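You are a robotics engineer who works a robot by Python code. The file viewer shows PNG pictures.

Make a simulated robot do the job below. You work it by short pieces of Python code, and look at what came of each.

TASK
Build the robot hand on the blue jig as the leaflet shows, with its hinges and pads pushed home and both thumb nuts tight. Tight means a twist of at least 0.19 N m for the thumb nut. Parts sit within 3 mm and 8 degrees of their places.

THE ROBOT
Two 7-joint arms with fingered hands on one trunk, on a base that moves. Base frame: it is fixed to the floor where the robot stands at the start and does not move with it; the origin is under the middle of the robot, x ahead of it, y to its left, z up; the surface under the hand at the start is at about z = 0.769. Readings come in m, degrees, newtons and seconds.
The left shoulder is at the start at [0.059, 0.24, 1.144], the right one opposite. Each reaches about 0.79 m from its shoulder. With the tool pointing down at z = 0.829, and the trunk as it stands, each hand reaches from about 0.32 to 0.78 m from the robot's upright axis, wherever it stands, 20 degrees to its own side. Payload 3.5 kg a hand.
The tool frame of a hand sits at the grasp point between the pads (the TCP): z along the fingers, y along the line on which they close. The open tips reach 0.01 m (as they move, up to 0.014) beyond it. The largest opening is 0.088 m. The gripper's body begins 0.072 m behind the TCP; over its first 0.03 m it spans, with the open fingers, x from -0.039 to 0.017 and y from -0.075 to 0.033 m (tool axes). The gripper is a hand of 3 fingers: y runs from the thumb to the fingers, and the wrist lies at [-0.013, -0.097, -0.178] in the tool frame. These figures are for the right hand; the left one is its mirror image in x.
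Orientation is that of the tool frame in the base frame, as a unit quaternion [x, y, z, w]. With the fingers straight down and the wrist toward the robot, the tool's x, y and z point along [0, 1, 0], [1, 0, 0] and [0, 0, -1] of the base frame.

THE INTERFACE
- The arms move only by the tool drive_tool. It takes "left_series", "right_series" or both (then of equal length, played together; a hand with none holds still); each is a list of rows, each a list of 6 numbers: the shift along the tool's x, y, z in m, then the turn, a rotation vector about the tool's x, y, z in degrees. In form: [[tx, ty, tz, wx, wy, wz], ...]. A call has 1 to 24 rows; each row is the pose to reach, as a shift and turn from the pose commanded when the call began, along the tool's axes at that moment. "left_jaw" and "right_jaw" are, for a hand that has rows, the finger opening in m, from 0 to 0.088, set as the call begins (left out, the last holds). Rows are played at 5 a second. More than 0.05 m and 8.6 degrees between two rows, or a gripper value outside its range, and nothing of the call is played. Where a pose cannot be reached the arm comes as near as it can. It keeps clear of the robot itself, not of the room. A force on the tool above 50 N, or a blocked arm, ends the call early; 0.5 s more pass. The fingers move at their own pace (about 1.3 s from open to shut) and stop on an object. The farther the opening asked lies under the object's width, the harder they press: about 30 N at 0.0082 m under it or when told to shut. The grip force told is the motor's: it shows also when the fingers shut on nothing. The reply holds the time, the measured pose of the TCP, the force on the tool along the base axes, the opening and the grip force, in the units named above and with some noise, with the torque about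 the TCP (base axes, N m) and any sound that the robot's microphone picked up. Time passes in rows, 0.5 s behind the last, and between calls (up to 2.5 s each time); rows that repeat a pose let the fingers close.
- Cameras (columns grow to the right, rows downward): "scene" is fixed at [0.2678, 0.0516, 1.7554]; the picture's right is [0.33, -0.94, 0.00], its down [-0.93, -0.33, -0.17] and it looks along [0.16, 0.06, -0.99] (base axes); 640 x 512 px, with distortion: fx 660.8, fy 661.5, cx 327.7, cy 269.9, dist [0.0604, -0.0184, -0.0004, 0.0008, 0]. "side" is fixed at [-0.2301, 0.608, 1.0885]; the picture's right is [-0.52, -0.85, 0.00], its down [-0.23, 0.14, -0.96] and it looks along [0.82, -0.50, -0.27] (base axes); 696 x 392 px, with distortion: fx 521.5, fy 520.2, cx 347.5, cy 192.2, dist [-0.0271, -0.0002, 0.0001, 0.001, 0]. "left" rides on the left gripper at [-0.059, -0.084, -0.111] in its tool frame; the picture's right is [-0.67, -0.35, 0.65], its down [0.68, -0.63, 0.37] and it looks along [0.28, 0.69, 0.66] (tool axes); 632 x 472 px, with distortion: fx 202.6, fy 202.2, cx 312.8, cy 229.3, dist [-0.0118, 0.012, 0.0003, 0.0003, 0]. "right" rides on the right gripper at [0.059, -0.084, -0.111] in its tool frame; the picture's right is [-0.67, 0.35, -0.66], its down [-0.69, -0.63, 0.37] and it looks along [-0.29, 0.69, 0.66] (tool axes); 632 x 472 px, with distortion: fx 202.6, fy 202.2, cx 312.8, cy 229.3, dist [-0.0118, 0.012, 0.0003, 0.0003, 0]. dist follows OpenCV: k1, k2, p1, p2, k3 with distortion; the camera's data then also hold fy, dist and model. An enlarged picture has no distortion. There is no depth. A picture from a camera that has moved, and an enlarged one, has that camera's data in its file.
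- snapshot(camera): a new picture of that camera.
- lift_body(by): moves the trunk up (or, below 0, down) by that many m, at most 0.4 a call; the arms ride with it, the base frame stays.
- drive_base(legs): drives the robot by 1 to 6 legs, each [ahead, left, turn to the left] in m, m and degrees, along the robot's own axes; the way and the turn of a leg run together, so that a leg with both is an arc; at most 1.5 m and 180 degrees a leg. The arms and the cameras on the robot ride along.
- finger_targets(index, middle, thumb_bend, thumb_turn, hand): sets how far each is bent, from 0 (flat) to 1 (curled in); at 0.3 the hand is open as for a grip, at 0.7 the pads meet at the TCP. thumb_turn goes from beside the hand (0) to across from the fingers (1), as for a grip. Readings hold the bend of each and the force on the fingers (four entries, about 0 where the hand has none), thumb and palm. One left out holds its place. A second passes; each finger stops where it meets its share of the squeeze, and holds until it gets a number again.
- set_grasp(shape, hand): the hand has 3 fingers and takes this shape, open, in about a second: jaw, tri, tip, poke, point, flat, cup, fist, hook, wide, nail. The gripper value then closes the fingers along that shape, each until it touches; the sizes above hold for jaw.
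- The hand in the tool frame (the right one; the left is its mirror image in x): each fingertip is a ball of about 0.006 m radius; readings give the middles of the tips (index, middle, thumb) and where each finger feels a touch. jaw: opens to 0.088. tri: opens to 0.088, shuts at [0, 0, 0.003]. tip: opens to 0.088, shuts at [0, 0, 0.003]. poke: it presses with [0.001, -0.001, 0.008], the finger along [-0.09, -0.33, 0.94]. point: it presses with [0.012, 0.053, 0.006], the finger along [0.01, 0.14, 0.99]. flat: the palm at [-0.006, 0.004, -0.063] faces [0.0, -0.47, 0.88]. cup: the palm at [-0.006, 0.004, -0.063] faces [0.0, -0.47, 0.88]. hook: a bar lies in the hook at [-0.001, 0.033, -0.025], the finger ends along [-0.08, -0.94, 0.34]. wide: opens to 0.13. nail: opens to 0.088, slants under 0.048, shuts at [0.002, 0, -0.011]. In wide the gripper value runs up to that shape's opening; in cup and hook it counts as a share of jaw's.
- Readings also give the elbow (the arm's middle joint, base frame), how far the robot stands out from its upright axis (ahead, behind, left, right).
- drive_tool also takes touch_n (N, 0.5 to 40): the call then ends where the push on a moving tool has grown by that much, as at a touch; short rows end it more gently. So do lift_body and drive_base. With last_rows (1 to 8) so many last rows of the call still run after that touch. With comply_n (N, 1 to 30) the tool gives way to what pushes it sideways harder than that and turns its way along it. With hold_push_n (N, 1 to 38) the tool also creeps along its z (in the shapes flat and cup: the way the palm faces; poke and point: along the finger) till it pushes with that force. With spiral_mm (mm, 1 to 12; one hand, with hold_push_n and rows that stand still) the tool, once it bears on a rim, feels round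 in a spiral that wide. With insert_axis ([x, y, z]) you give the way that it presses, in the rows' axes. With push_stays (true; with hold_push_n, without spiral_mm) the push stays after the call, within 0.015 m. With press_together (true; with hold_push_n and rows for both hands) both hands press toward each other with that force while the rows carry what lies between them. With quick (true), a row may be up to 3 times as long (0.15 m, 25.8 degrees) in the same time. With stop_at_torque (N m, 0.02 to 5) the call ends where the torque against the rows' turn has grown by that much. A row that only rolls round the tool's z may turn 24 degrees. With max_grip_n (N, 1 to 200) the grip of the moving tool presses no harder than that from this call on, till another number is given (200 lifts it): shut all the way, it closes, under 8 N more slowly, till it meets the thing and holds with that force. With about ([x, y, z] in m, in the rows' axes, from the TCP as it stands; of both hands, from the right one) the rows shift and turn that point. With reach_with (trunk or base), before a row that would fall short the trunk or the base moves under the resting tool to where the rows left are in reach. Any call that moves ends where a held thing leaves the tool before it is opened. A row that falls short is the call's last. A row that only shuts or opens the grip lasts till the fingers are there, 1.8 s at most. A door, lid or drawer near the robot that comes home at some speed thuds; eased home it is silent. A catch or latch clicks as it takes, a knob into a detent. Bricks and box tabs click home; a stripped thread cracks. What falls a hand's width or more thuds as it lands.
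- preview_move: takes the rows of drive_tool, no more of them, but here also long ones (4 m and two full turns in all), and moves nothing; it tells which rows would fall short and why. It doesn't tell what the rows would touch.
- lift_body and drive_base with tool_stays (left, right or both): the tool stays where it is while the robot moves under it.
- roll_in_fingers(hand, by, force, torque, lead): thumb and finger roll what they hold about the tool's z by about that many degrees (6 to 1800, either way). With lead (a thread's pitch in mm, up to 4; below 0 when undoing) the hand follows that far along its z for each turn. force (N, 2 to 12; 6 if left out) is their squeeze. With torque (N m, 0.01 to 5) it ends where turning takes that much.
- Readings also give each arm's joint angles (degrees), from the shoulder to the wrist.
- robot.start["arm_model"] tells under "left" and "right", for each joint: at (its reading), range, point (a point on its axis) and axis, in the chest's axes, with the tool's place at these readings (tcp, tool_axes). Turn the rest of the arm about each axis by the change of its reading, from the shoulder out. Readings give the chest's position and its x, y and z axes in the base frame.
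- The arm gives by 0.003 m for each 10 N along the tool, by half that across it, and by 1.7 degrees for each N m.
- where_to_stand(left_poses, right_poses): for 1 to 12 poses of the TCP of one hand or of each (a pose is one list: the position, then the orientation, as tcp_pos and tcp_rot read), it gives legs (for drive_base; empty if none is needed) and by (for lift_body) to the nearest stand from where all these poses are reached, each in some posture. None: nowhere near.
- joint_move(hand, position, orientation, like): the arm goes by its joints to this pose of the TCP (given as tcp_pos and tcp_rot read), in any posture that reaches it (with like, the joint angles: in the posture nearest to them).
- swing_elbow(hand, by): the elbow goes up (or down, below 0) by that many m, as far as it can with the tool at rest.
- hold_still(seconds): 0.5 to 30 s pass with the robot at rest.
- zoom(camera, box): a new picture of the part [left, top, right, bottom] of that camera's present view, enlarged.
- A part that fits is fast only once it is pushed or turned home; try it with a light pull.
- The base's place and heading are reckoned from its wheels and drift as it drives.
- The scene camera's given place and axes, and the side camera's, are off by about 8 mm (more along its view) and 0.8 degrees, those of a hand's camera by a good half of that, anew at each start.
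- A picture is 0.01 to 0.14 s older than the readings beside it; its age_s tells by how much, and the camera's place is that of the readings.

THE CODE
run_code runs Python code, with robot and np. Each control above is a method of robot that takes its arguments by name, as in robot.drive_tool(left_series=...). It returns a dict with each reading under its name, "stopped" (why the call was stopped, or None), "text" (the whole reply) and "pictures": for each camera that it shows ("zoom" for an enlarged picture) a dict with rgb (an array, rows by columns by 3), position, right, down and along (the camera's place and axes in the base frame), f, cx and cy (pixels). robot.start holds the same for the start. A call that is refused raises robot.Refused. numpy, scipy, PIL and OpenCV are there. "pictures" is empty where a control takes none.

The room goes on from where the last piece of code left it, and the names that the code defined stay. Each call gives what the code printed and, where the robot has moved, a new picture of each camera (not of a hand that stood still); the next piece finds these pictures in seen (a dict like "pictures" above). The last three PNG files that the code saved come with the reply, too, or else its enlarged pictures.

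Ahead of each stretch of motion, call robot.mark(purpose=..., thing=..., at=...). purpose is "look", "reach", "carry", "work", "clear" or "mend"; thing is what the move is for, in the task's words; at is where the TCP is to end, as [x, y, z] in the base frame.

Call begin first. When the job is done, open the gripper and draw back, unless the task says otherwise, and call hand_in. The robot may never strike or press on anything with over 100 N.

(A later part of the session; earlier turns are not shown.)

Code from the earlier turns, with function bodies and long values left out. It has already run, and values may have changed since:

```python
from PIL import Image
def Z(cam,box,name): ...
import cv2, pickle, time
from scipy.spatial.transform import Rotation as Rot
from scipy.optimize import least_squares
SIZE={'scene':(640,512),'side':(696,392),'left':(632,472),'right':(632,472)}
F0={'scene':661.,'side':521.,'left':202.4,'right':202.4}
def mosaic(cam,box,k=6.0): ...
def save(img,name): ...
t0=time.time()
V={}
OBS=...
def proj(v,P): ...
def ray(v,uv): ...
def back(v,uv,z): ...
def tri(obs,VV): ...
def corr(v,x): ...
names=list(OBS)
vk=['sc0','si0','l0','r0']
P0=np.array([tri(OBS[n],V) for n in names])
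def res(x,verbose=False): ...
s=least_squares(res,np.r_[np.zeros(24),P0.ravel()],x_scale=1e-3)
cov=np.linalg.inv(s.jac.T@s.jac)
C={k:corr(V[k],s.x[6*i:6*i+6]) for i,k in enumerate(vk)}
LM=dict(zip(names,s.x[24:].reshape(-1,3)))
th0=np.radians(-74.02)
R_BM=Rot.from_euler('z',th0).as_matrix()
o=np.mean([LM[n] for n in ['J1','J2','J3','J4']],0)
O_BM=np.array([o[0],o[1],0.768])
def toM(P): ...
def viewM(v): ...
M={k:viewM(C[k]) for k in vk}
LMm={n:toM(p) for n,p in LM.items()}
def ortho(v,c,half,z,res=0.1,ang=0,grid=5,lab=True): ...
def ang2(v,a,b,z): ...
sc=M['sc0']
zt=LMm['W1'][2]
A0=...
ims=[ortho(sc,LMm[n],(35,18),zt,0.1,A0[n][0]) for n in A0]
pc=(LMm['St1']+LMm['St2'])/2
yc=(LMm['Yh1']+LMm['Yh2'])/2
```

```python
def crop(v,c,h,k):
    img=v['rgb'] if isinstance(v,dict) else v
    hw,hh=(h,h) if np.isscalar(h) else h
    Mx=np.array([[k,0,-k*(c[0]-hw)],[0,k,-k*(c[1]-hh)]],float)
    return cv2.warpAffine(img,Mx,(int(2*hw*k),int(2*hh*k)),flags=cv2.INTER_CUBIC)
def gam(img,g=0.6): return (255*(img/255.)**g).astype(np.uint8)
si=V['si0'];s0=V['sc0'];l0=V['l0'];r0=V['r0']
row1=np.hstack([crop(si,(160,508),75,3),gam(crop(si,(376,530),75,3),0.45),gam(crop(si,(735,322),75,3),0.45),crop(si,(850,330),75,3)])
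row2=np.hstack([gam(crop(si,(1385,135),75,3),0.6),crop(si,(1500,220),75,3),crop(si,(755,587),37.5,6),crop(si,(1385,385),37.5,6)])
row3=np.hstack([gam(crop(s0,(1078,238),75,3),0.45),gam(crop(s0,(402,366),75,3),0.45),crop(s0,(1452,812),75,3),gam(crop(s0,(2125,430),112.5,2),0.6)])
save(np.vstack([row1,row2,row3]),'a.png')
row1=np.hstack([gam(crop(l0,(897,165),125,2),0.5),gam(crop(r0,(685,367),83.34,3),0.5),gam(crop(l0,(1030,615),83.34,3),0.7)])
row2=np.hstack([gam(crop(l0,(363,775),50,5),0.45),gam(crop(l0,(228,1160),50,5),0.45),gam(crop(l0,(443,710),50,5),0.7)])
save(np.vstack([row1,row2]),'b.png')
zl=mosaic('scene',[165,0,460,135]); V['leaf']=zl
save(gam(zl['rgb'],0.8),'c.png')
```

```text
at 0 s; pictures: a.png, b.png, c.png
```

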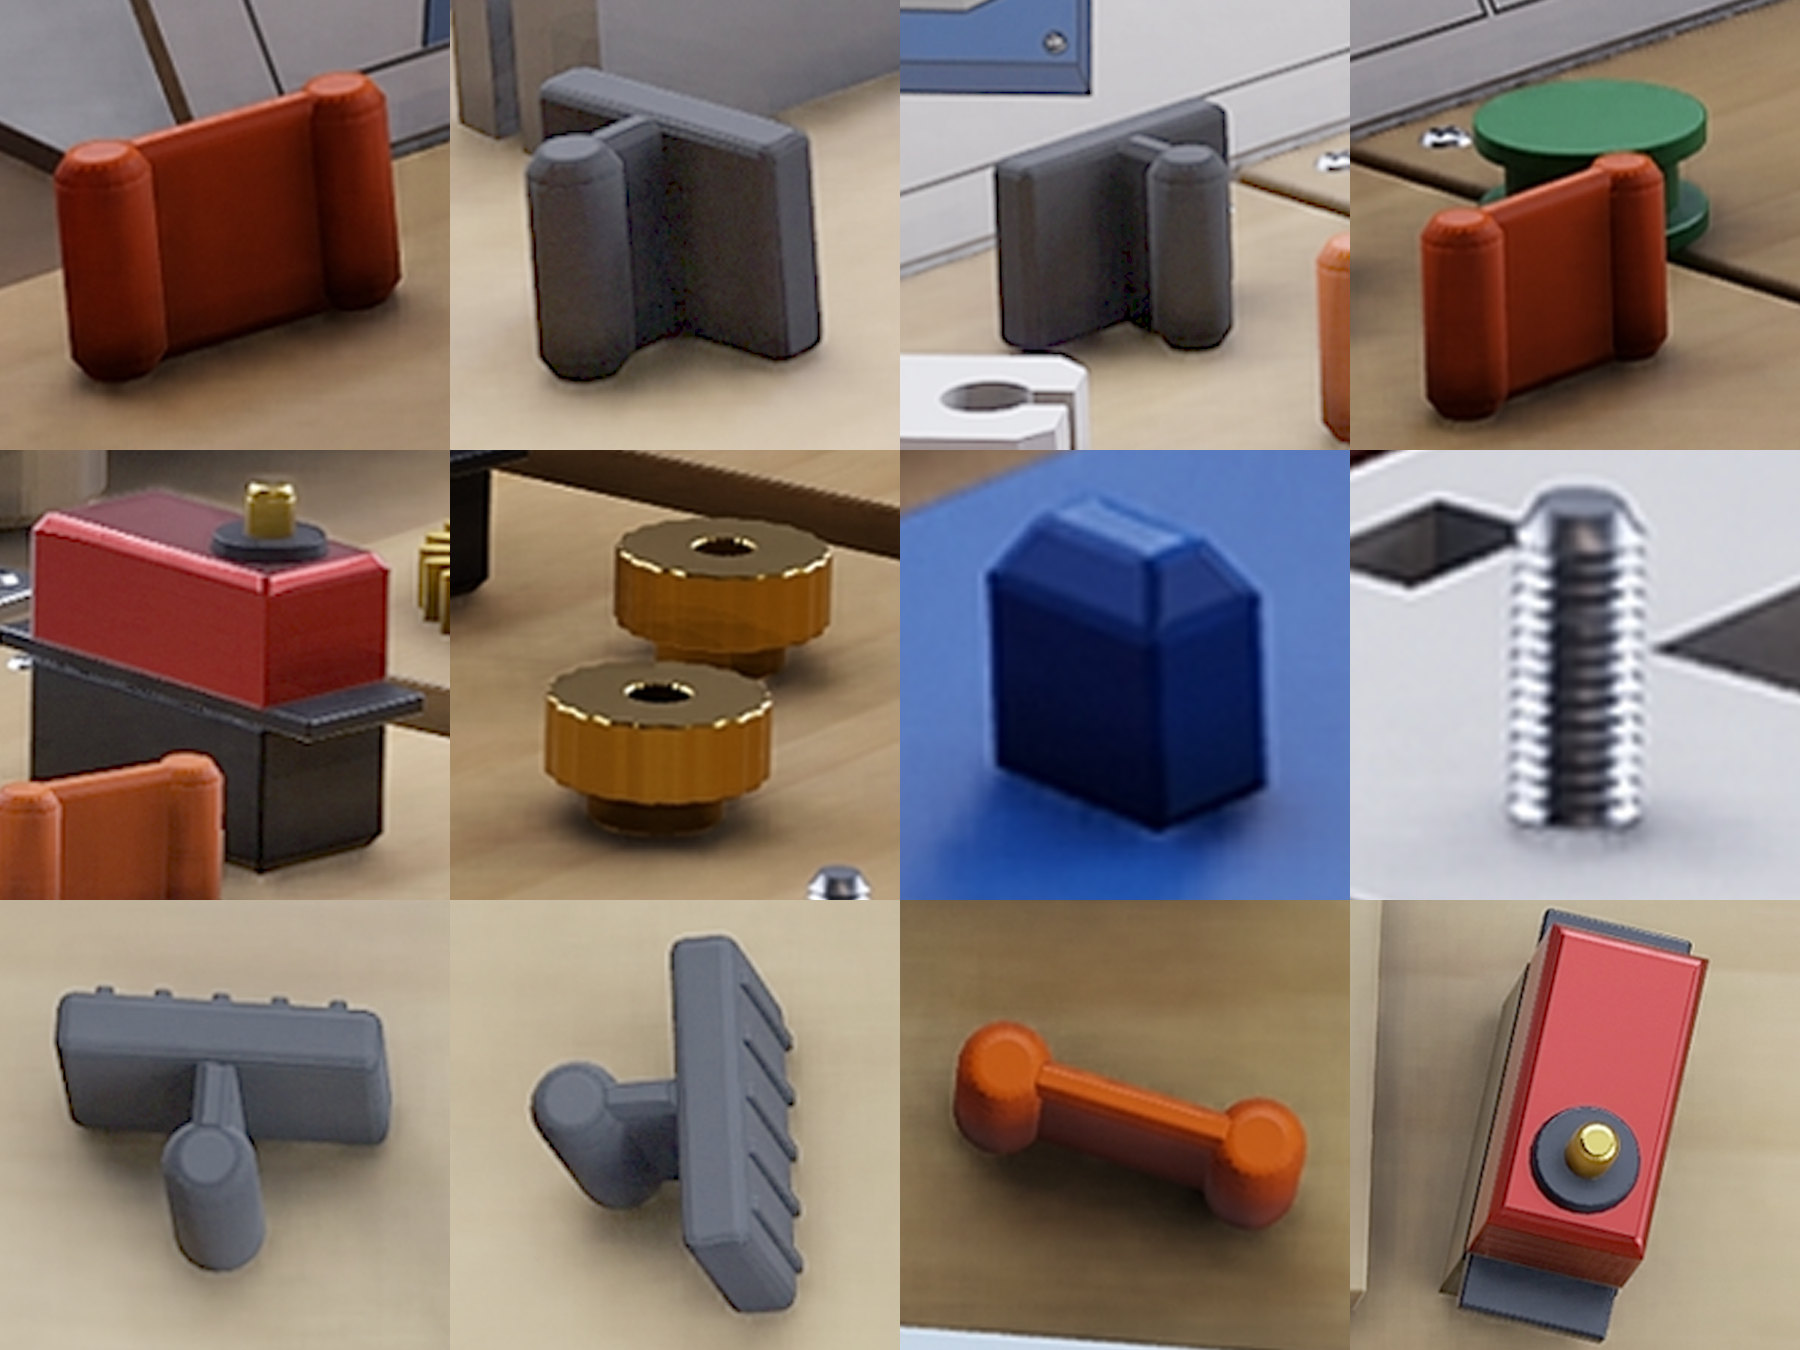

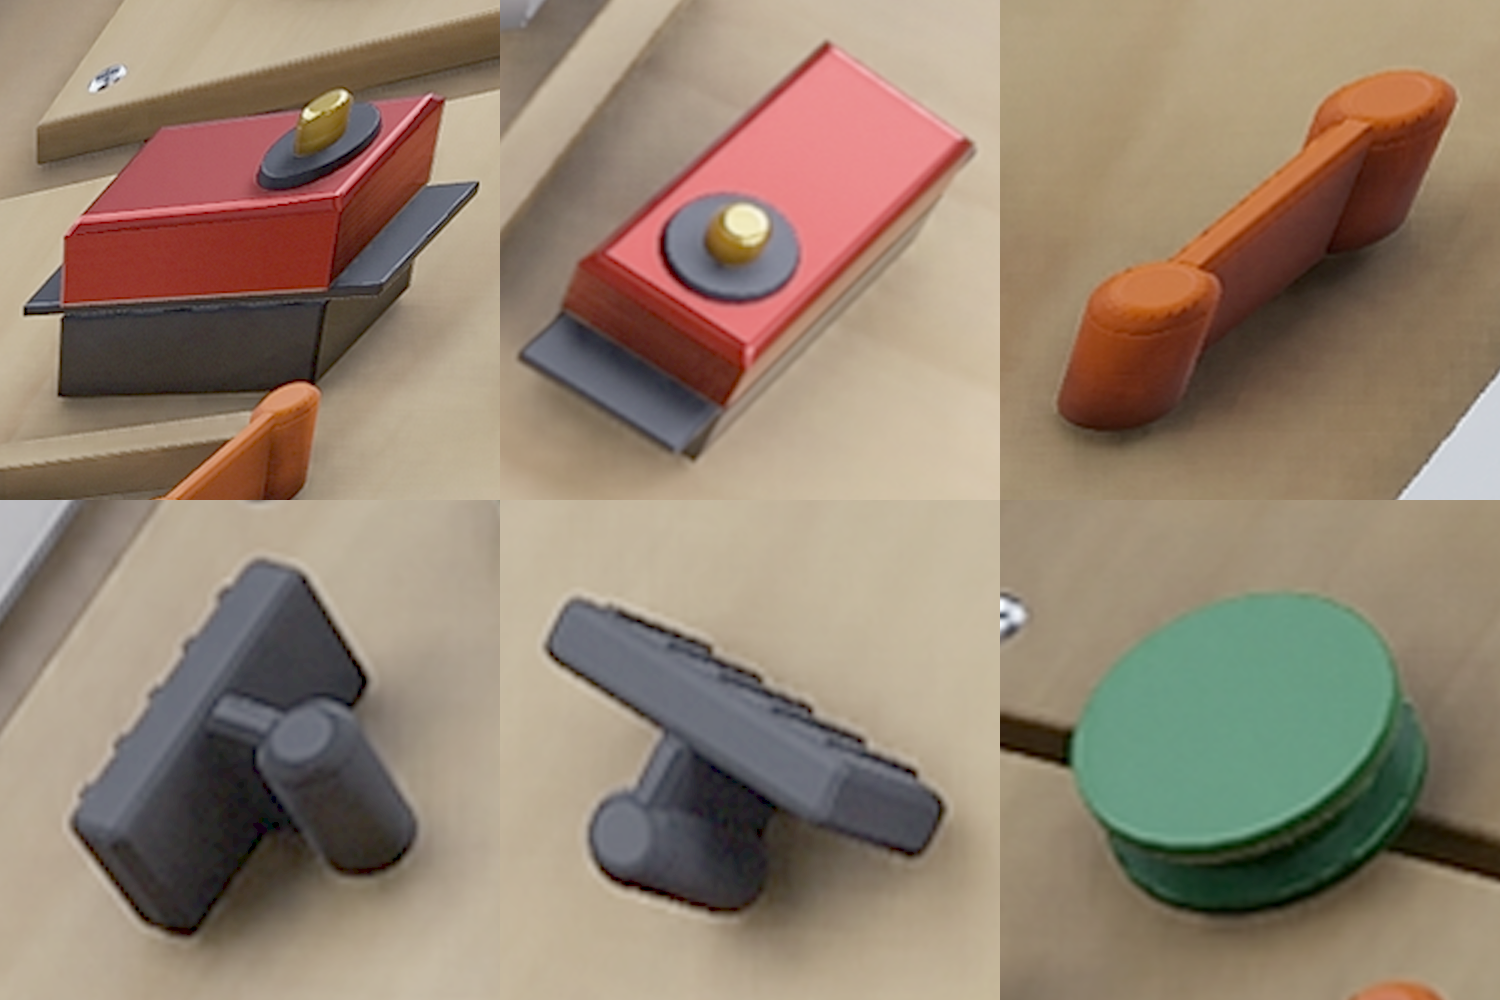

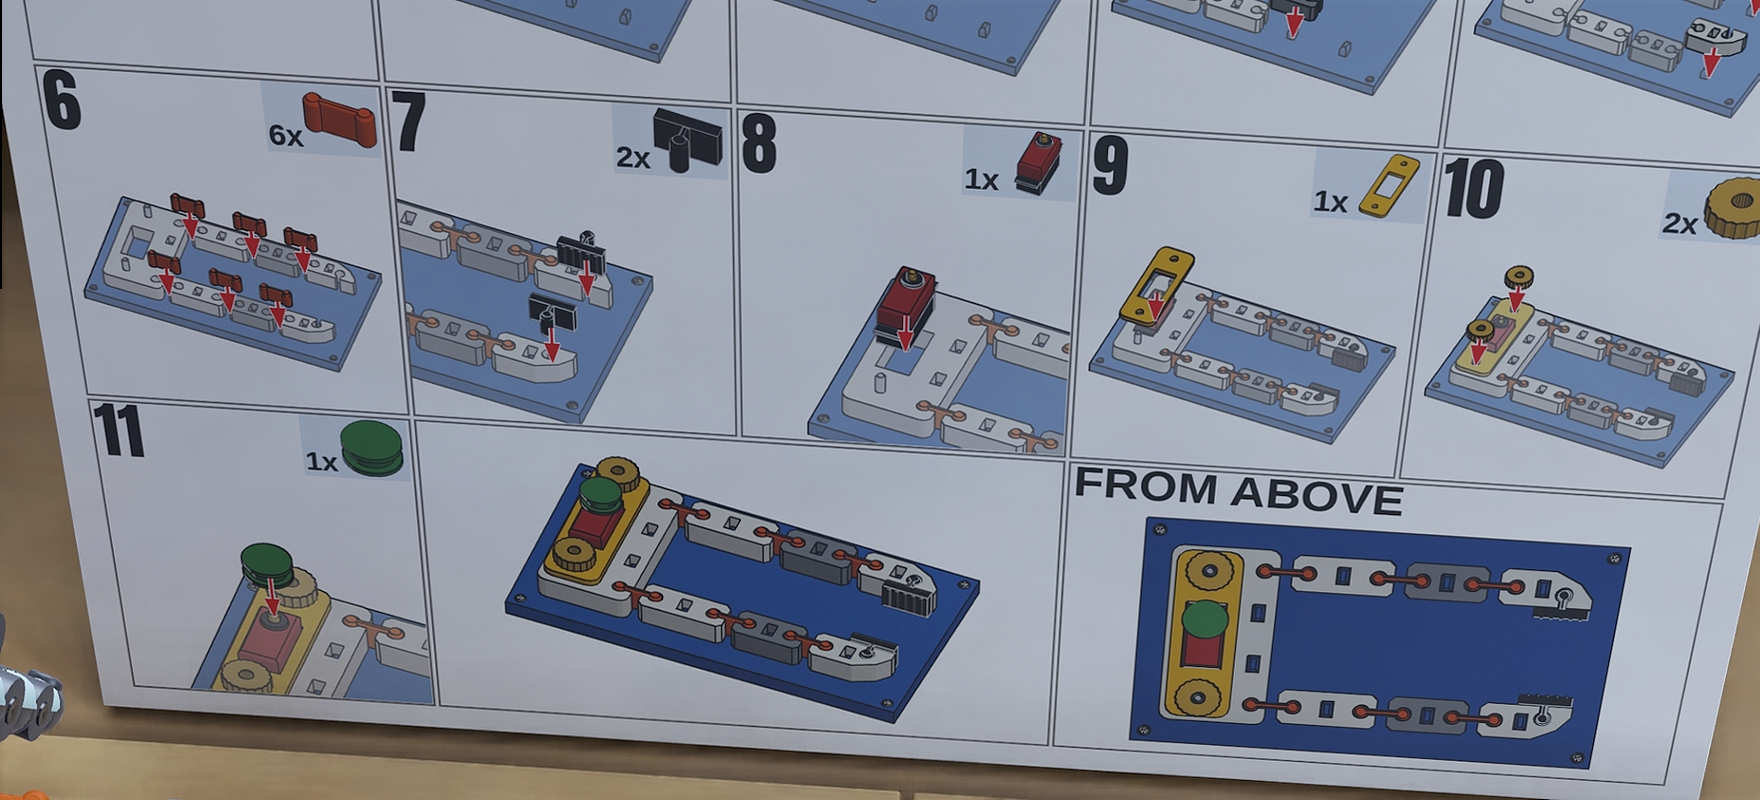

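```python
lib=r'''
import numpy as np, cv2
from scipy.spatial.transform import Rotation as Rot
from scipy.optimize import least_squares
from scipy.ndimage import map_coordinates, gaussian_filter1d
class Mesh:
    def __init__(s): s.v=[]; s.f=[]
    def add(s,pts):
        i=len(s.v); s.v+= [tuple(map(float,p)) for p in pts]; return list(range(i,i+len(pts)))
    def loft(s,rings,caps=(True,True)):
        idx=[s.add(r) for r in rings]; n=len(idx[0])
        for a,b in zip(idx[:-1],idx[1:]):
            for i in range(n): s.f.append([[a[i],a[(i+1)%n],b[(i+1)%n],b[i]]])
        if caps[0]: s.f.append([idx[0][::-1]])
        if caps[1]: s.f.append([idx[-1]])
        return s
    def prism(s,outer,holes,z0,z1):
        def area(p): p=np.array(p); return np.sum(p[:,0]*np.roll(p[:,1],-1)-p[:,1]*np.roll(p[:,0],-1))
        loops=[list(outer) if area(outer)>0 else list(outer)[::-1]]+[list(h) if area(h)<0 else list(h)[::-1] for h in holes]
        top=[];bot=[]
        for L in loops:
            a=s.add([(x,y,z0) for x,y in L]); b=s.add([(x,y,z1) for x,y in L]); n=len(L)
            for i in range(n): s.f.append([[a[i],a[(i+1)%n],b[(i+1)%n],b[i]]])
            top.append(b);bot.append(a[::-1])
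        s.f.append(top); s.f.append(bot); return s
    def rev(s,c,prof,n=24):
        a=np.arange(n)*2*np.pi/n
        return s.loft([[(c[0]+r*np.cos(t),c[1]+r*np.sin(t),z) for t in a] for r,z in prof])
    def box(s,c,hx,hy,prof,ch=0):
        def ring(d,z):
            x,y=hx-d,hy-d
            if ch: k=max(ch-d*0.586,0.05); P=[(x,-y+k),(x,y-k),(x-k,y),(-x+k,y),(-x,y-k),(-x,-y+k),(-x+k,-y),(x-k,-y)]
            else: P=[(x,-y),(x,y),(-x,y),(-x,-y)]
            return [(c[0]+a,c[1]+b,z) for a,b in P]
        return s.loft([ring(d,z) for d,z in prof])
    def done(s,crease=25):
        s.V=np.array(s.v); s.N=[]; E={}; s.FE=[]
        for fi,F in enumerate(s.f):
            p=s.V[F[0]]; n=np.cross(p-p[0],np.roll(p,-1,0)-p[0]).sum(0); s.N.append(n/(np.linalg.norm(n)+1e-12))
            for L in F:
                for a,b in zip(L,L[1:]+L[:1]): E.setdefault((min(a,b),max(a,b)),[]).append(fi)
        s.N=np.array(s.N); s.P0=np.array([s.V[F[0][0]] for F in s.f])
        k=[e for e in E if len(E[e])==2]; s.E=np.array(k); s.EF=np.array([E[e] for e in k])
        s.cre=(s.N[s.EF[:,0]]*s.N[s.EF[:,1]]).sum(1)<np.cos(np.radians(crease))
        s.quad=np.array([i for i,F in enumerate(s.f) if len(F)==1 and len(F[0])==4],int)
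        s.big=[i for i in range(len(s.f)) if i not in set(s.quad)]
        s.Q=s.V[np.array([s.f[i][0] for i in s.quad])]
        s.QN=np.cross(s.N[s.quad][:,None,:],np.roll(s.Q,-1,1)-s.Q); s.QD=(s.QN*s.Q).sum(2)
        s.c=(s.V.max(0)+s.V.min(0))/2; s.r=np.linalg.norm(s.V-s.c,axis=1).max()
        return s
    def hidden(s,cam,P,eps=0.25):
        D=cam-P; L=np.linalg.norm(D,axis=1); D=D/L[:,None]
        out=np.zeros(len(P),bool)
        w=s.c-P; near=np.where(np.linalg.norm(w-(w*D).sum(1)[:,None]*D,axis=1)<s.r)[0]
        if not len(near): return out
        P=P[near];D=D[near];L=L[near]
        den=D@s.N.T; den[abs(den)<1e-9]=1e-9
        t=((s.P0*s.N).sum(1)[None,:]-P@s.N.T)/den
        ok=(t>eps)&(t<L[:,None])&(abs(den)>0.03)
        tq=t[:,s.quad]; ins=ok[:,s.quad].copy()
        for j in range(4): ins&=(P@s.QN[:,j].T+tq*(D@s.QN[:,j].T)-s.QD[:,j][None,:])>=0
        h=ins.any(1)
        for i in s.big:
            X=P+t[:,i:i+1]*D; ax=np.argsort(abs(s.N[i]))[:2]; x,y=X[:,ax[0]][:,None],X[:,ax[1]][:,None]; c=np.zeros(len(P),int)
            for Lp in s.f[i]:
                a=s.V[Lp][:,ax]; b=np.roll(a,-1,0); dy=b[:,1]-a[:,1]; dy[dy==0]=1e-12
                c+=(((a[:,1]>y)!=(b[:,1]>y))&(x<a[:,0]+(y-a[:,1])*(b[:,0]-a[:,0])/dy)).sum(1)
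            h|=ok[:,i]&(c%2==1)
        out[near]=h; return out
    def samples(s,cam,step,silonly=False):
        fr=((cam-s.P0)*s.N).sum(1)>0; a,b=fr[s.EF[:,0]],fr[s.EF[:,1]]
        sil=a!=b; use=sil if silonly else (sil|(s.cre&a&b))
        e=np.where(use)[0]; L=np.linalg.norm(s.V[s.E[e,1]]-s.V[s.E[e,0]],axis=1)
        n=np.where(L>0.25*step,np.maximum(1,np.round(L/step)),0).astype(int)
        ei=np.repeat(e,n); t=np.concatenate([(np.arange(k)+.5)/k for k in n if k]) if n.sum() else np.zeros(0)
        return s.E[ei,0],s.E[ei,1],t,sil[ei]
def rect(cx,cy,w,h): return [(cx+w/2,cy-h/2),(cx+w/2,cy+h/2),(cx-w/2,cy+h/2),(cx-w/2,cy-h/2)]
def circ(cx,cy,r,n=20): return [(cx+r*np.cos(t),cy+r*np.sin(t)) for t in np.arange(n)*2*np.pi/n]
def keyhole(c,ang,d,r=4.33,w=2.05,n=18):
    a0=np.arcsin(w/r); P=[(d,-w)]+[(r*np.cos(t),r*np.sin(t)) for t in np.linspace(-a0,-2*np.pi+a0,n)]+[(d,w)]
    ca,sa=np.cos(np.radians(ang)),np.sin(np.radians(ang))
    return [(c[0]+ca*x-sa*y,c[1]+sa*x+ca*y) for x,y in P]
def arc(cx,cy,r,a0,n=3): return [(cx+r*np.cos(t),cy+r*np.sin(t)) for t in np.radians(np.linspace(a0,a0+90,n+1))]
def m_link(L=26,W=11,H=18,hw=6.6,hl=10.6,r=4.33,w=2.05):
    o=[(L-3,-W),(L,-W+3)]+keyhole((L-8,0),0,8,r,w)+[(L,W-3),(L-3,W),(-L+3,W),(-L,W-3)]+keyhole((-L+8,0),180,8,r,w)+[(-L,-W+3),(-L+3,-W)]
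    return Mesh().prism(o,[rect(0,0,hw,hl)],0,H).done()
def m_tip(sg=1,H=18,px=11,py=3,r=4.33,w=2.05):
    o=[(6,-11),(19,-4),(26,5),(26,11)]+keyhole((px,py),90,11-py,r,w)+[(-19,11),(-22,8)]+keyhole((-14,0),180,8,r,w)+[(-22,-8),(-19,-11)]
    return Mesh().prism([(x,sg*y) for x,y in o],[rect(0,0,6.6,10.6)],0,H).done()
def m_palm(H=18,SH=33,pw=41,ph=21,sx=40):
    o=arc(49,-14,6,-90)+arc(49,30,6,0)+keyhole((42,28),90,8)+keyhole((-42,28),90,8)+arc(-49,30,6,90)+arc(-49,-14,6,180)
    m=Mesh().prism(o,[rect(0,0,pw,ph),rect(16,27,10.6,6.6),rect(-16,27,10.6,6.6)],0,H)
    for x in (-sx,sx): m.rev((x,0),[(2.9,H),(2.9,SH-1.5),(1.8,SH)],16)
    return m.done(35)
def m_plate(H=4,L=52,W=17,pw=41.4,ph=21.4,r=3.6):
    o=arc(L-7,-W+7,7,-90)+arc(L-7,W-7,7,0)+arc(-L+7,W-7,7,90)+arc(-L+7,-W+7,7,180)
    return Mesh().prism(o,[rect(0,0,pw,ph),circ(40,0,r),circ(-40,0,r)],0,H).done(35)
def m_hinge(H=21,r=3.9,d=11,t=1.5,cr=1.6,cz=2.0):
    m=Mesh()
    for x in (-d,d): m.rev((x,0),[(r-cr,0),(r,cz),(r,H-cz),(r-cr,H)])
    m.box((0,0),d-2,t,[(0.8,0.1),(0,1.2),(0,H-1.2),(0.8,H-.1)]); return m.done(60)
def m_pad(H=21,r=3.9,y0=8.5,y1=14.5,L=14,t=1.5,cr=1.6,cz=2.0,c=1.0):
    m=Mesh().rev((0,0),[(r-cr,0),(r,cz),(r,H-cz),(r-cr,H)])
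    m.box((0,(y0+3)/2),t,(y0-1)/2+0.5,[(0.8,0.1),(0,1.2),(0,H-1.2),(0.8,H-.1)])
    m.box((0,(y0+y1)/2),L,(y1-y0)/2,[(c,0),(0,c),(0,H-c),(c,H)],ch=0.7); return m.done(60)
def m_servo(L=20,W=10,z1=18,z2=20,H=34,FL=27,FW=9.5,sx=10,dr=6.5,dz=1.5,sr=3,SH=42,c=1.2):
    m=Mesh().box((0,0),L,W,[(0.8,0),(0,1),(0,H-c),(c,H)])
    m.box((0,0),FL,FW,[(0,z1),(0,z2)])
    m.rev((sx,0),[(dr,H),(dr,H+dz)]); m.rev((sx,0),[(sr,H+dz),(sr,SH-0.8),(sr-0.8,SH)],16); return m.done(60)
def m_nut(R=12,H=14,z1=5,r=7,h=3.3):
    m=Mesh().prism(circ(0,0,R,32),[circ(0,0,h)],z1,H); m.rev((0,0),[(r,0),(r,z1)]); return m.done()
def m_spool(R=12,H=12,t=2,r=9):
    return Mesh().rev((0,0),[(R,0),(R,t),(r,t),(r,H-t),(R,H-t),(R,H)],32).done()
def m_peg(a=3,b=5,z1=9,z2=12,c=2):
    return Mesh().box((0,0),a,b,[(0,0),(0,z1),(c,z2)]).done()
def m_slab(a,b,t=8,c=0.5):
    return Mesh().box((0,0),a,b,[(0,-t),(0,-c),(c,0)]).done(60)
def pose(x,y,z,yaw=0,rx=0,ry=0):
    T=np.eye(4); T[:3,:3]=(Rot.from_rotvec(np.radians([rx,ry,0]))*Rot.from_euler('z',yaw,degrees=True)).as_matrix(); T[:3,3]=x,y,z; return T
def unpose(T):
    z=T[:3,2]; ax=np.cross([0,0,1],z); s=np.linalg.norm(ax); rv=ax/s*np.arctan2(s,z[2]) if s>1e-9 else np.zeros(3)
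    Rz=Rot.from_rotvec(-rv).as_matrix()@T[:3,:3]
    return np.r_[T[:3,3],np.degrees(np.arctan2(Rz[1,0],Rz[0,0])),np.degrees(rv[:2])]
def ap(T,P): return np.asarray(P,float)@T[:3,:3].T+T[:3,3]
inv=np.linalg.inv
def proj(v,P):
    P=np.atleast_2d(P); q=(P-v['pos'])@v['R']; z=np.maximum(q[:,2],1e-6)
    return np.stack([v['cx']+v['f']*q[:,0]/z,v['cy']+v['f']*q[:,1]/z],1)
def vis_samples(v,mesh,T,others=(),step=1.0,silonly=False,masks=()):
    cam=ap(inv(T),v['pos']); a,b,t,sil=mesh.samples(cam,step,silonly)
    P=mesh.V[a]*(1-t[:,None])+mesh.V[b]*t[:,None]; Pw=ap(T,P)
    uv=proj(v,Pw); H,W=v['rgb'].shape[:2]
    ok=(uv[:,0]>8)&(uv[:,0]<W-9)&(uv[:,1]>8)&(uv[:,1]<H-9)
    i=np.where(ok)[0]; ok[i]=~mesh.hidden(cam,P[i])
    for m2,T2 in others:
        i=np.where(ok)[0]
        if len(i): Ti=inv(T2); ok[i]=~m2.hidden(ap(Ti,v['pos']),ap(Ti,Pw[i]))
    for A,B,r in list(masks)+list(v.get('caps',())):
        D=v['pos']-Pw; D/=np.linalg.norm(D,axis=1)[:,None]
        for s_ in np.linspace(0,1,max(2,int(np.linalg.norm(B-A)/3)+1)):
            w=A+(B-A)*s_-Pw; tt=np.maximum((w*D).sum(1),0); ok&=np.linalg.norm(w-tt[:,None]*D,axis=1)>r
    if 'mask' in v:
        i=np.where(ok)[0]; ok[i]=~v['mask'][uv[i,1].astype(int),uv[i,0].astype(int)]
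    return a[ok],b[ok],t[ok],sil[ok]
def search(v,mesh,T,S,rng,thr=5.0):
    a,b,t,sil=S
    if len(a)==0: return dict(a=a,b=b,t=t,uv=np.zeros((0,2)),n=np.zeros((0,2)),w=np.zeros(0))
    P=mesh.V[a]*(1-t[:,None])+mesh.V[b]*t[:,None]; d=mesh.V[b]-mesh.V[a]; d/=np.linalg.norm(d,axis=1)[:,None]
    uv=proj(v,ap(T,P)); tg=proj(v,ap(T,P+0.1*d))-uv; ln=np.linalg.norm(tg,axis=1); tg/=ln[:,None]+1e-12; n=np.stack([-tg[:,1],tg[:,0]],1)
    if 'lin' not in v: v['lin']=(255*(v['rgb']/255.)**0.8).astype(np.float32)
    s=np.arange(-rng-3,rng+3.01,0.5); prof=0
    for k in (-1.5,0,1.5):
        X=uv[:,None,:]+s[None,:,None]*n[:,None,:]+k*tg[:,None,:]
        prof=prof+cv2.remap(v['lin'],X[...,0].astype(np.float32),X[...,1].astype(np.float32),cv2.INTER_LINEAR,borderMode=cv2.BORDER_REPLICATE)/3
    g=np.linalg.norm(gaussian_filter1d(prof,1.6,axis=1,order=1)*2,axis=2)
    pk=np.zeros_like(g,bool); pk[:,1:-1]=(g[:,1:-1]>=g[:,:-2])&(g[:,1:-1]>g[:,2:]); pk&=(abs(s)<=rng)[None,:]
    sc=np.where(pk,np.sqrt(g)*np.exp(-0.5*(s/(rng*0.9))**2)[None,:],0); j=sc.argmax(1).clip(1,len(s)-2); i=np.arange(len(j))
    g0,g1,g2=g[i,j-1],g[i,j],g[i,j+1]; off=s[j]+0.5*(0.5*(g0-g2)/np.minimum(g0-2*g1+g2,-1e-6)).clip(-1,1)
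    ok=(sc[i,j]>0)&(g1>thr)
    return dict(a=a[ok],b=b[ok],t=t[ok],uv=(uv+off[:,None]*n)[ok],n=n[ok],w=np.minimum(1,g1[ok]/15.)**0.5)
def eres(v,Vt,T,m):
    P=Vt[m['a']]*(1-m['t'][:,None])+Vt[m['b']]*m['t'][:,None]
    if not len(P): return np.zeros(0)
    return ((proj(v,ap(T,P))-m['uv'])*m['n']).sum(1)*m['w']
def draw(v,items,img=None,k=1,off=(0,0),col=(0,255,0),step=0.7,others=()):
    for i,(mesh,T) in enumerate(items):
        a,b,t,_=vis_samples(v,mesh,T,[x for j,x in enumerate(items) if j!=i]+list(others),step)
        uv=(proj(v,ap(T,mesh.V[a]*(1-t[:,None])+mesh.V[b]*t[:,None]))-off)*k if len(a) else []
        for p in uv: cv2.circle(img,(int(round(p[0]*16)),int(round(p[1]*16))),14,col,-1,cv2.LINE_AA,4)
    return img
def show(v,items,size=450,marg=1.25,g=0.7,others=(),step=0.8,extra=(),c=None,h=None):
    uv=np.vstack([proj(v,ap(T,m.V)) for m,T in items])
    if c is None: c=(uv.max(0)+uv.min(0))/2
    if h is None: h=(uv.max(0)-uv.min(0)).max()/2*marg
    k=size/2/h
    img=cv2.warpAffine(v['rgb'],np.array([[k,0,-k*(c[0]-h)],[0,k,-k*(c[1]-h)]]),(size,size),flags=cv2.INTER_CUBIC)
    img=(255*(img/255.)**g).astype(np.uint8)
    draw(v,items,img,k,c-h,(0,255,0),step,list(others)+list(extra))
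    if extra: draw(v,list(extra),img,k,c-h,(255,0,255),step,list(others)+list(items))
    return img
def grid(ims,n):
    ims=list(ims)
    while len(ims)%n: ims.append(np.zeros_like(ims[0]))
    return np.vstack([np.hstack(ims[i:i+n]) for i in range(0,len(ims),n)])
'''
open('lib.py','w').write(lib); exec(lib)
# rescale the map: nominal part sizes say it is 0.45% too large
SC=1/1.0045
M={k:viewM(C[k]) for k in vk}
for k in M: M[k]['pos']=M[k]['pos']*SC
LMm={n:toM(p)*SC for n,p in LM.items()}
sc=M['sc0']; si=M['si0']
def from2(a,b,z):
    A,B=back(sc,a,z),back(sc,b,z); c=(A+B)/2; return [c[0],c[1],0,np.degrees(np.arctan2(*(B-A)[1::-1]))]
PO={}
for n in A0: PO[n]=[LMm[n][0],LMm[n][1],0.5,A0[n][0]]
PO['palm']=[*((LMm['St1']+LMm['St2'])/2)[:2],0.5,-0.39]
PO['plate']=[*((LMm['Yh1']+LMm['Yh2'])/2)[:2],0.5,-5.11]
for n,a,b in [('H1',(278,148),(365,157)),('H2',(1036,368),(1125,373)),('H3',(1411,793),(1497,818)),('H4',(1903,478),(1985,510)),('H5',(1965,963),(2050,934)),('H6',(2160,966),(2197,888))]: PO[n]=from2(a,b,21.5)
p=back(sc,(368,358),21.5); PO['P1']=[p[0],p[1],0.5,-83]
p=back(sc,(1072,248),21.5); PO['P2']=[p[0],p[1],0.5,1]
PO['servo']=from2((2153,337),(2126,478),34.5)
for n in ('N1','N2','Sp'): PO[n]=[*LMm[n][:2],0.5,0]
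for i,(u,v_) in enumerate([(-61,16),(-61,-16),(-20,42),(-20,-42),(33,42),(33,-42),(82,42),(82,-42)]): PO['peg%d'%i]=[u,v_,2.5,0]
ME=dict(W=m_link(),G=m_link(21),T1=m_tip(1),T2=m_tip(-1),palm=m_palm(),plate=m_plate(),H=m_hinge(),P=m_pad(),servo=m_servo(),N=m_nut(),Sp=m_spool(),peg=m_peg())
def kind(n): return n if n in ME else n.rstrip('0123456789')
TT={n:pose(*p) for n,p in PO.items()}
ims=[]
for n in ['W1','palm','plate','H1','P1','servo','N1','Sp','peg2']:
    for k in ('sc0','si0'): ims.append(show(M[k],[(ME[kind(n)],TT[n])],330))
save(grid(ims,6),'a.png')
```

```text
at 0 s; pictures: a.png
```

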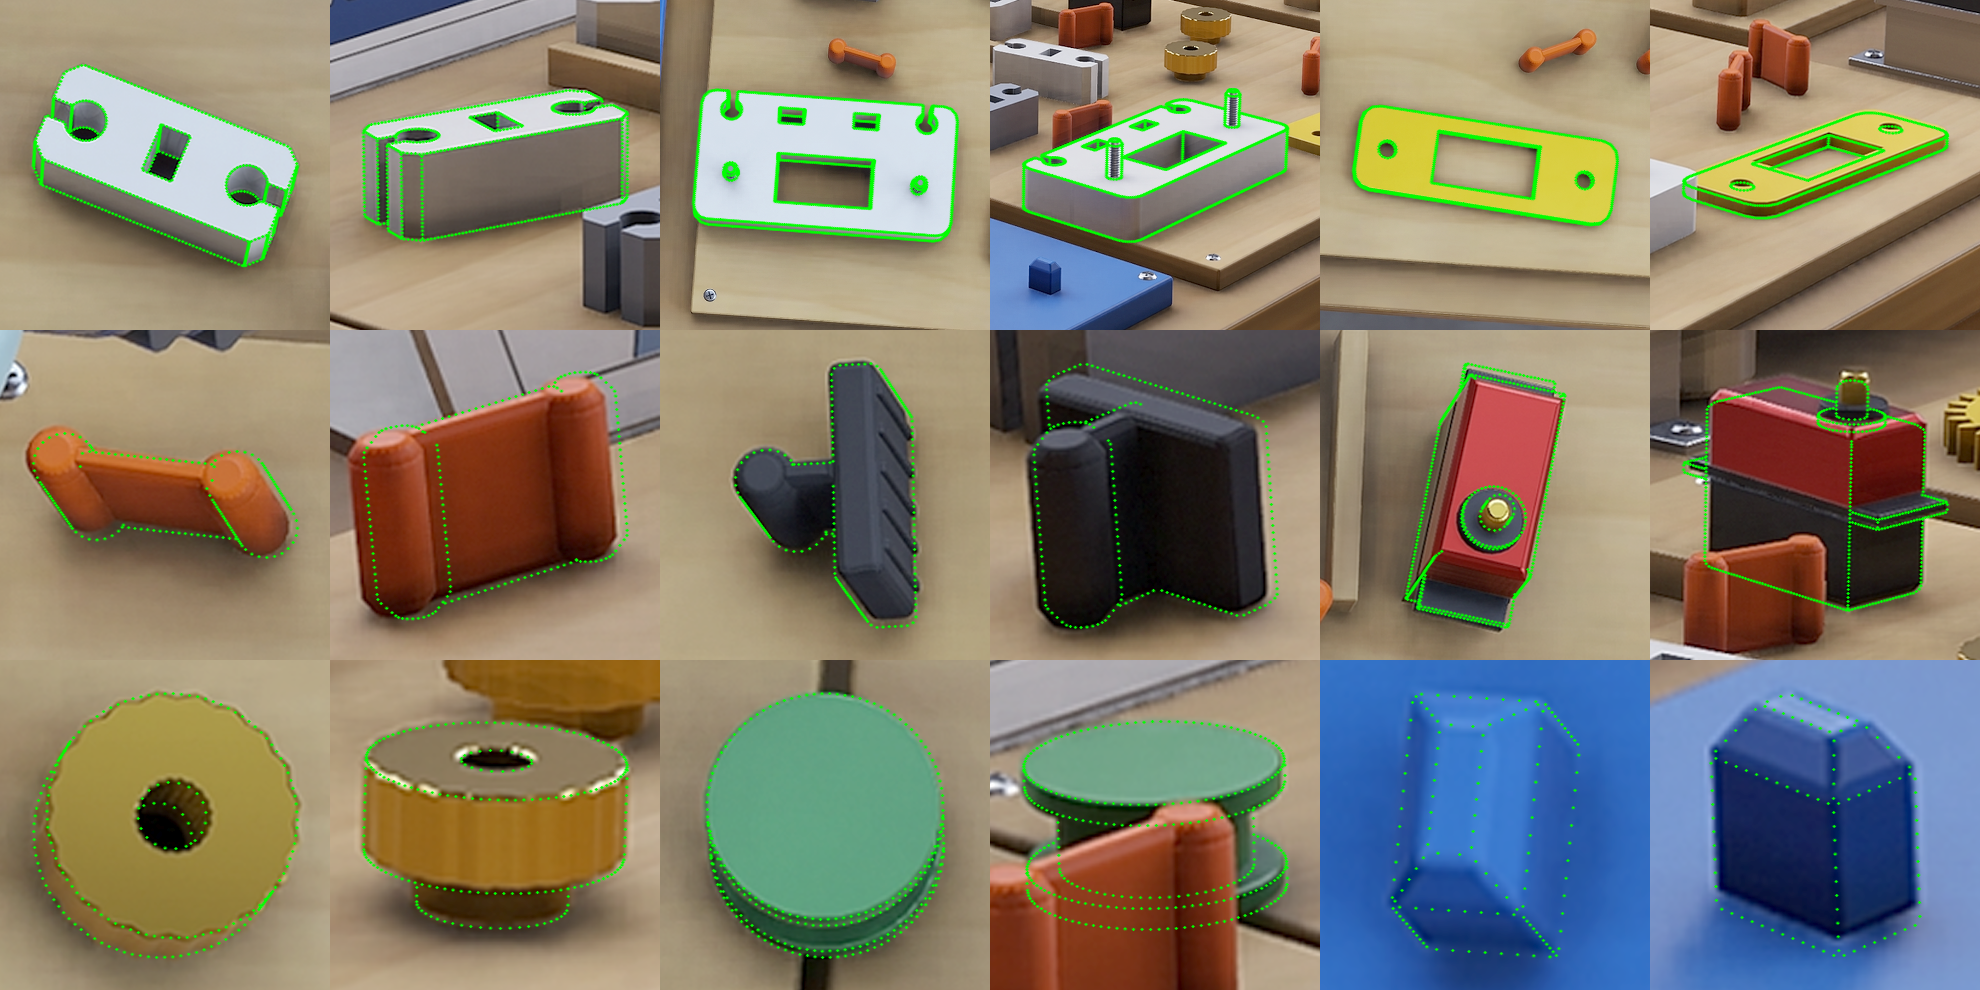

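```python
def fitdims(names,maker,dims,free,views,rngs=(8,5,3,2),zfree=False):
    d=dict(dims)
    for rng in rngs:
        mesh=maker(**d); ms=[]
        for i,n in enumerate(names):
            oth=[(ME[kind(m)],TT[m]) for m in TT if m!=n]
            for k in views:
                S=vis_samples(M[k],mesh,TT[n],oth,0.7)
                if len(S[0])>5: ms.append((i,k,search(M[k],mesh,TT[n],S,rng)))
        V0=mesh.V; dV=[]
        for f in free:
            e=dict(d); e[f]+=0.01; dV.append((maker(**e).V-V0)/0.01)
        dV=np.array(dV) if free else np.zeros((0,)+V0.shape); nf=len(free)
        p0=np.array([PO[n] for n in names],float)
        def un(x):
            p=p0.copy(); q=x[nf+1:].reshape(-1,3); p[:,0]+=q[:,0];p[:,1]+=q[:,1];p[:,3]+=q[:,2]; p[:,2]+=x[nf]*zfree; return p
        def r(x):
            Vt=V0+np.tensordot(x[:nf],dV,1); p=un(x); Ts=[pose(*q) for q in p]
            return np.concatenate([eres(M[k],Vt,Ts[i],m) for i,k,m in ms]+[x*0.3])
        s=least_squares(r,np.zeros(nf+1+3*len(names)),loss='cauchy',f_scale=max(0.6,rng/4))
        for f,x in zip(free,s.x): d[f]+=x
        for n,p in zip(names,un(s.x)): PO[n]=list(p); TT[n]=pose(*p)
    print(names,{k:round(v,2) for k,v in d.items()},'z',round(PO[names[0]][2],2),'med',np.median(abs(s.fun)).round(2),len(s.fun))
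    ME[kind(names[0])]=maker(**d); return d
DI={}
DI['W']=fitdims(['W1','W2'],m_link,dict(L=26,W=11,H=18,hw=6.6,hl=10.6,r=4.33,w=2.05),['L','W','H','hw','hl','r','w'],vk,zfree=True)
DI['G']=fitdims(['G1','G2'],m_link,dict(L=21,W=11,H=18,hw=6.6,hl=10.6,r=4.33,w=2.05),['L','W','H','hw','hl','r','w'],vk,zfree=True)
fitdims(['T1'],m_tip,dict(sg=1,H=18,px=11,py=3),['H','px','py'],vk,zfree=True)
fitdims(['T2'],m_tip,dict(sg=-1,H=18,px=11,py=3),['H','px','py'],vk,zfree=True)
DI['palm']=fitdims(['palm'],m_palm,dict(H=18,SH=33,pw=41,ph=21,sx=40),['H','SH','pw','ph','sx'],vk,zfree=True)
for n in PO:
    if kind(n) in('H','P','servo','N','Sp','plate'): PO[n][2]=0.7; TT[n]=pose(*PO[n])
DI['plate']=fitdims(['plate'],m_plate,dict(H=4.5,L=52,W=17,pw=41.4,ph=21.4,r=3.6),['H','L','W','pw','ph','r'],vk)
DI['H']=fitdims(['H%d'%i for i in range(1,7)],m_hinge,dict(H=20,r=3.9,d=11,t=1.5,cr=1.6,cz=2.0),['H','r','d','t','cr','cz'],vk,(10,8,5,3,2))
DI['P']=fitdims(['P1','P2'],m_pad,dict(H=20,r=3.9,y0=8.5,y1=14.5,L=14,t=1.5,c=1.0),['H','r','y0','y1','L','t','c'],vk,(10,8,5,3,2))
DI['servo']=fitdims(['servo'],m_servo,dict(L=20,W=10,z1=19,z2=21,H=36,FL=27,FW=9.5,sx=10,dr=6.5,dz=1.5,sr=3,SH=44,c=1.2),['L','W','z1','z2','H','FL','FW','sx','dr','dz','sr','SH','c'],vk,(8,5,3,2))
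DI['N']=fitdims(['N1','N2'],m_nut,dict(R=12,H=14,z1=5,r=7,h=3.3),['R','H','z1','r','h'],vk)
DI['Sp']=fitdims(['Sp'],m_spool,dict(R=12,H=11.6,t=2,r=9),['R','H','t','r'],vk,(4,3,2))
for i in range(8): PO['peg%d'%i][2]=3.0; TT['peg%d'%i]=pose(*PO['peg%d'%i])
DI['peg']=fitdims(['peg%d'%i for i in range(8)],m_peg,dict(a=3,b=5,z1=9,z2=12,c=2),['a','b','z1','z2','c'],vk,(4,3,2),zfree=True)
for n in PO: print(n,np.round(PO[n],2))
ims=[]
for n in ['H1','P1','P2','servo','N1','Sp']:
    for k in ('sc0','si0','l0'): ims.append(show(M[k],[(ME[kind(n)],TT[n])],330))
save(grid(ims,6),'a.png')
```

```text
['W1', 'W2'] {'L': np.float64(26.02), 'W': np.float64(11.0), 'H': np.float64(17.85), 'hw': np.float64(6.63), 'hl': np.float64(10.62), 'r': np.float64(4.35), 'w': np.float64(2.07)} z 0.78 med 0.17 4926
['G1', 'G2'] {'L': np.float64(20.99), 'W': np.float64(10.99), 'H': np.float64(17.86), 'hw': np.float64(6.66), 'hl': np.float64(10.68), 'r': np.float64(4.36), 'w': np.float64(2.08)} z 0.75 med 0.22 3725
['T1'] {'sg': 1, 'H': np.float64(17.84), 'px': np.float64(11.03), 'py': np.float64(2.98)} z 0.7 med 0.2 1982
['T2'] {'sg': -1, 'H': np.float64(17.72), 'px': np.float64(11.01), 'py': np.float64(2.98)} z 1.03 med 0.27 2200
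['palm'] {'H': np.float64(17.85), 'SH': np.float64(32.92), 'pw': np.float64(40.99), 'ph': np.float64(21.06), 'sx': np.float64(40.02)} z 0.83 med 0.21 3393
['plate'] {'H': np.float64(4.85), 'L': np.float64(51.99), 'W': np.float64(16.87), 'pw': np.float64(41.53), 'ph': np.float64(21.4), 'r': np.float64(3.56)} z 0.7 med 0.26 2199
['H1', 'H2', 'H3', 'H4', 'H5', 'H6'] {'H': np.float64(20.1), 'r': np.float64(3.96), 'd': np.float64(11.01), 't': np.float64(1.55), 'cr': np.float64(1.21), 'cz': np.float64(1.86)} z 0.7 med 0.19 3040
['P1', 'P2'] {'H': np.float64(19.83), 'r': np.float64(4.04), 'y0': np.float64(8.59), 'y1': np.float64(14.33), 'L': np.float64(13.8), 't': np.float64(1.69), 'c': np.float64(0.85)} z 0.7 med 0.22 1322
['servo'] {'L': np.float64(19.73), 'W': np.float64(9.89), 'z1': np.float64(20.16), 'z2': np.float64(20.22), 'H': np.float64(35.92), 'FL': np.float64(26.74), 'FW': np.float64(9.48), 'sx': np.float64(10.49), 'dr': np.float64(6.7), 'dz': np.float64(2.14), 'sr': np.float64(2.66), 'SH': np.float64(44.28), 'c': np.float64(1.32)} z 0.7 med 0.41 1968
['N1', 'N2'] {'R': np.float64(11.84), 'H': np.float64(13.98), 'z1': np.float64(5.05), 'r': np.float64(6.59), 'h': np.float64(3.58)} z 0.7 med 0.48 1733
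['Sp'] {'R': np.float64(11.99), 'H': np.float64(11.92), 't': np.float64(2.36), 'r': np.float64(8.79)} z 0.7 med 0.34 723
['peg0', 'peg1', 'peg2', 'peg3', 'peg4', 'peg5', 'peg6', 'peg7'] {'a': np.float64(2.89), 'b': np.float64(4.99), 'z1': np.float64(8.83), 'z2': np.float64(11.06), 'c': np.float64(1.58)} z 3.57 med 0.33 3055
W1 [210.62 141.11   0.78 -18.31]
W2 [265.35 100.7    0.78  97.45]
G1 [197.23  79.09   0.75  -3.54]
G2 [-28.5  181.7    0.75  -1.07]
T1 [ 38.74 154.67   0.7  128.03]
T2 [ 314.59  177.29    1.03 -178.16]
palm [196.87 -16.66   0.83  -0.51]
plate [323.24 -34.78   0.7   -5.23]
H1 [-91.99 189.88   0.7   -4.68]
H2 [107.13 145.45   0.7    0.82]
H3 [209.55  39.3    0.7  -13.13]
H4 [328.2  128.36   0.7  -18.58]
H5 [348.88  12.42   0.7   23.12]
H6 [390.84  20.79   0.7   66.45]
P1 [-73.38 136.17   0.7  -81.54]
P2 [103.08 177.33   0.7    0.07]
servo [373.13 147.99   0.7  -99.96]
N1 [323.35  63.41   0.7   -0.22]
N2 [374.28  89.85   0.7    2.26]
Sp [141.99 175.39   0.7   -0.23]
peg0 [-61.04  15.95   3.57   0.95]
peg1 [-60.98 -16.05   3.57   0.75]
peg2 [-20.08  41.92   3.57   0.2 ]
peg3 [-20.01 -42.2    3.57   0.61]
peg4 [32.89 41.87  3.57  1.2 ]
peg5 [ 32.9  -42.21   3.57   0.76]
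peg6 [81.93 41.9   3.57  0.75]
peg7 [ 81.91 -42.19   3.57   0.33]
at 0 s; pictures: a.png
```

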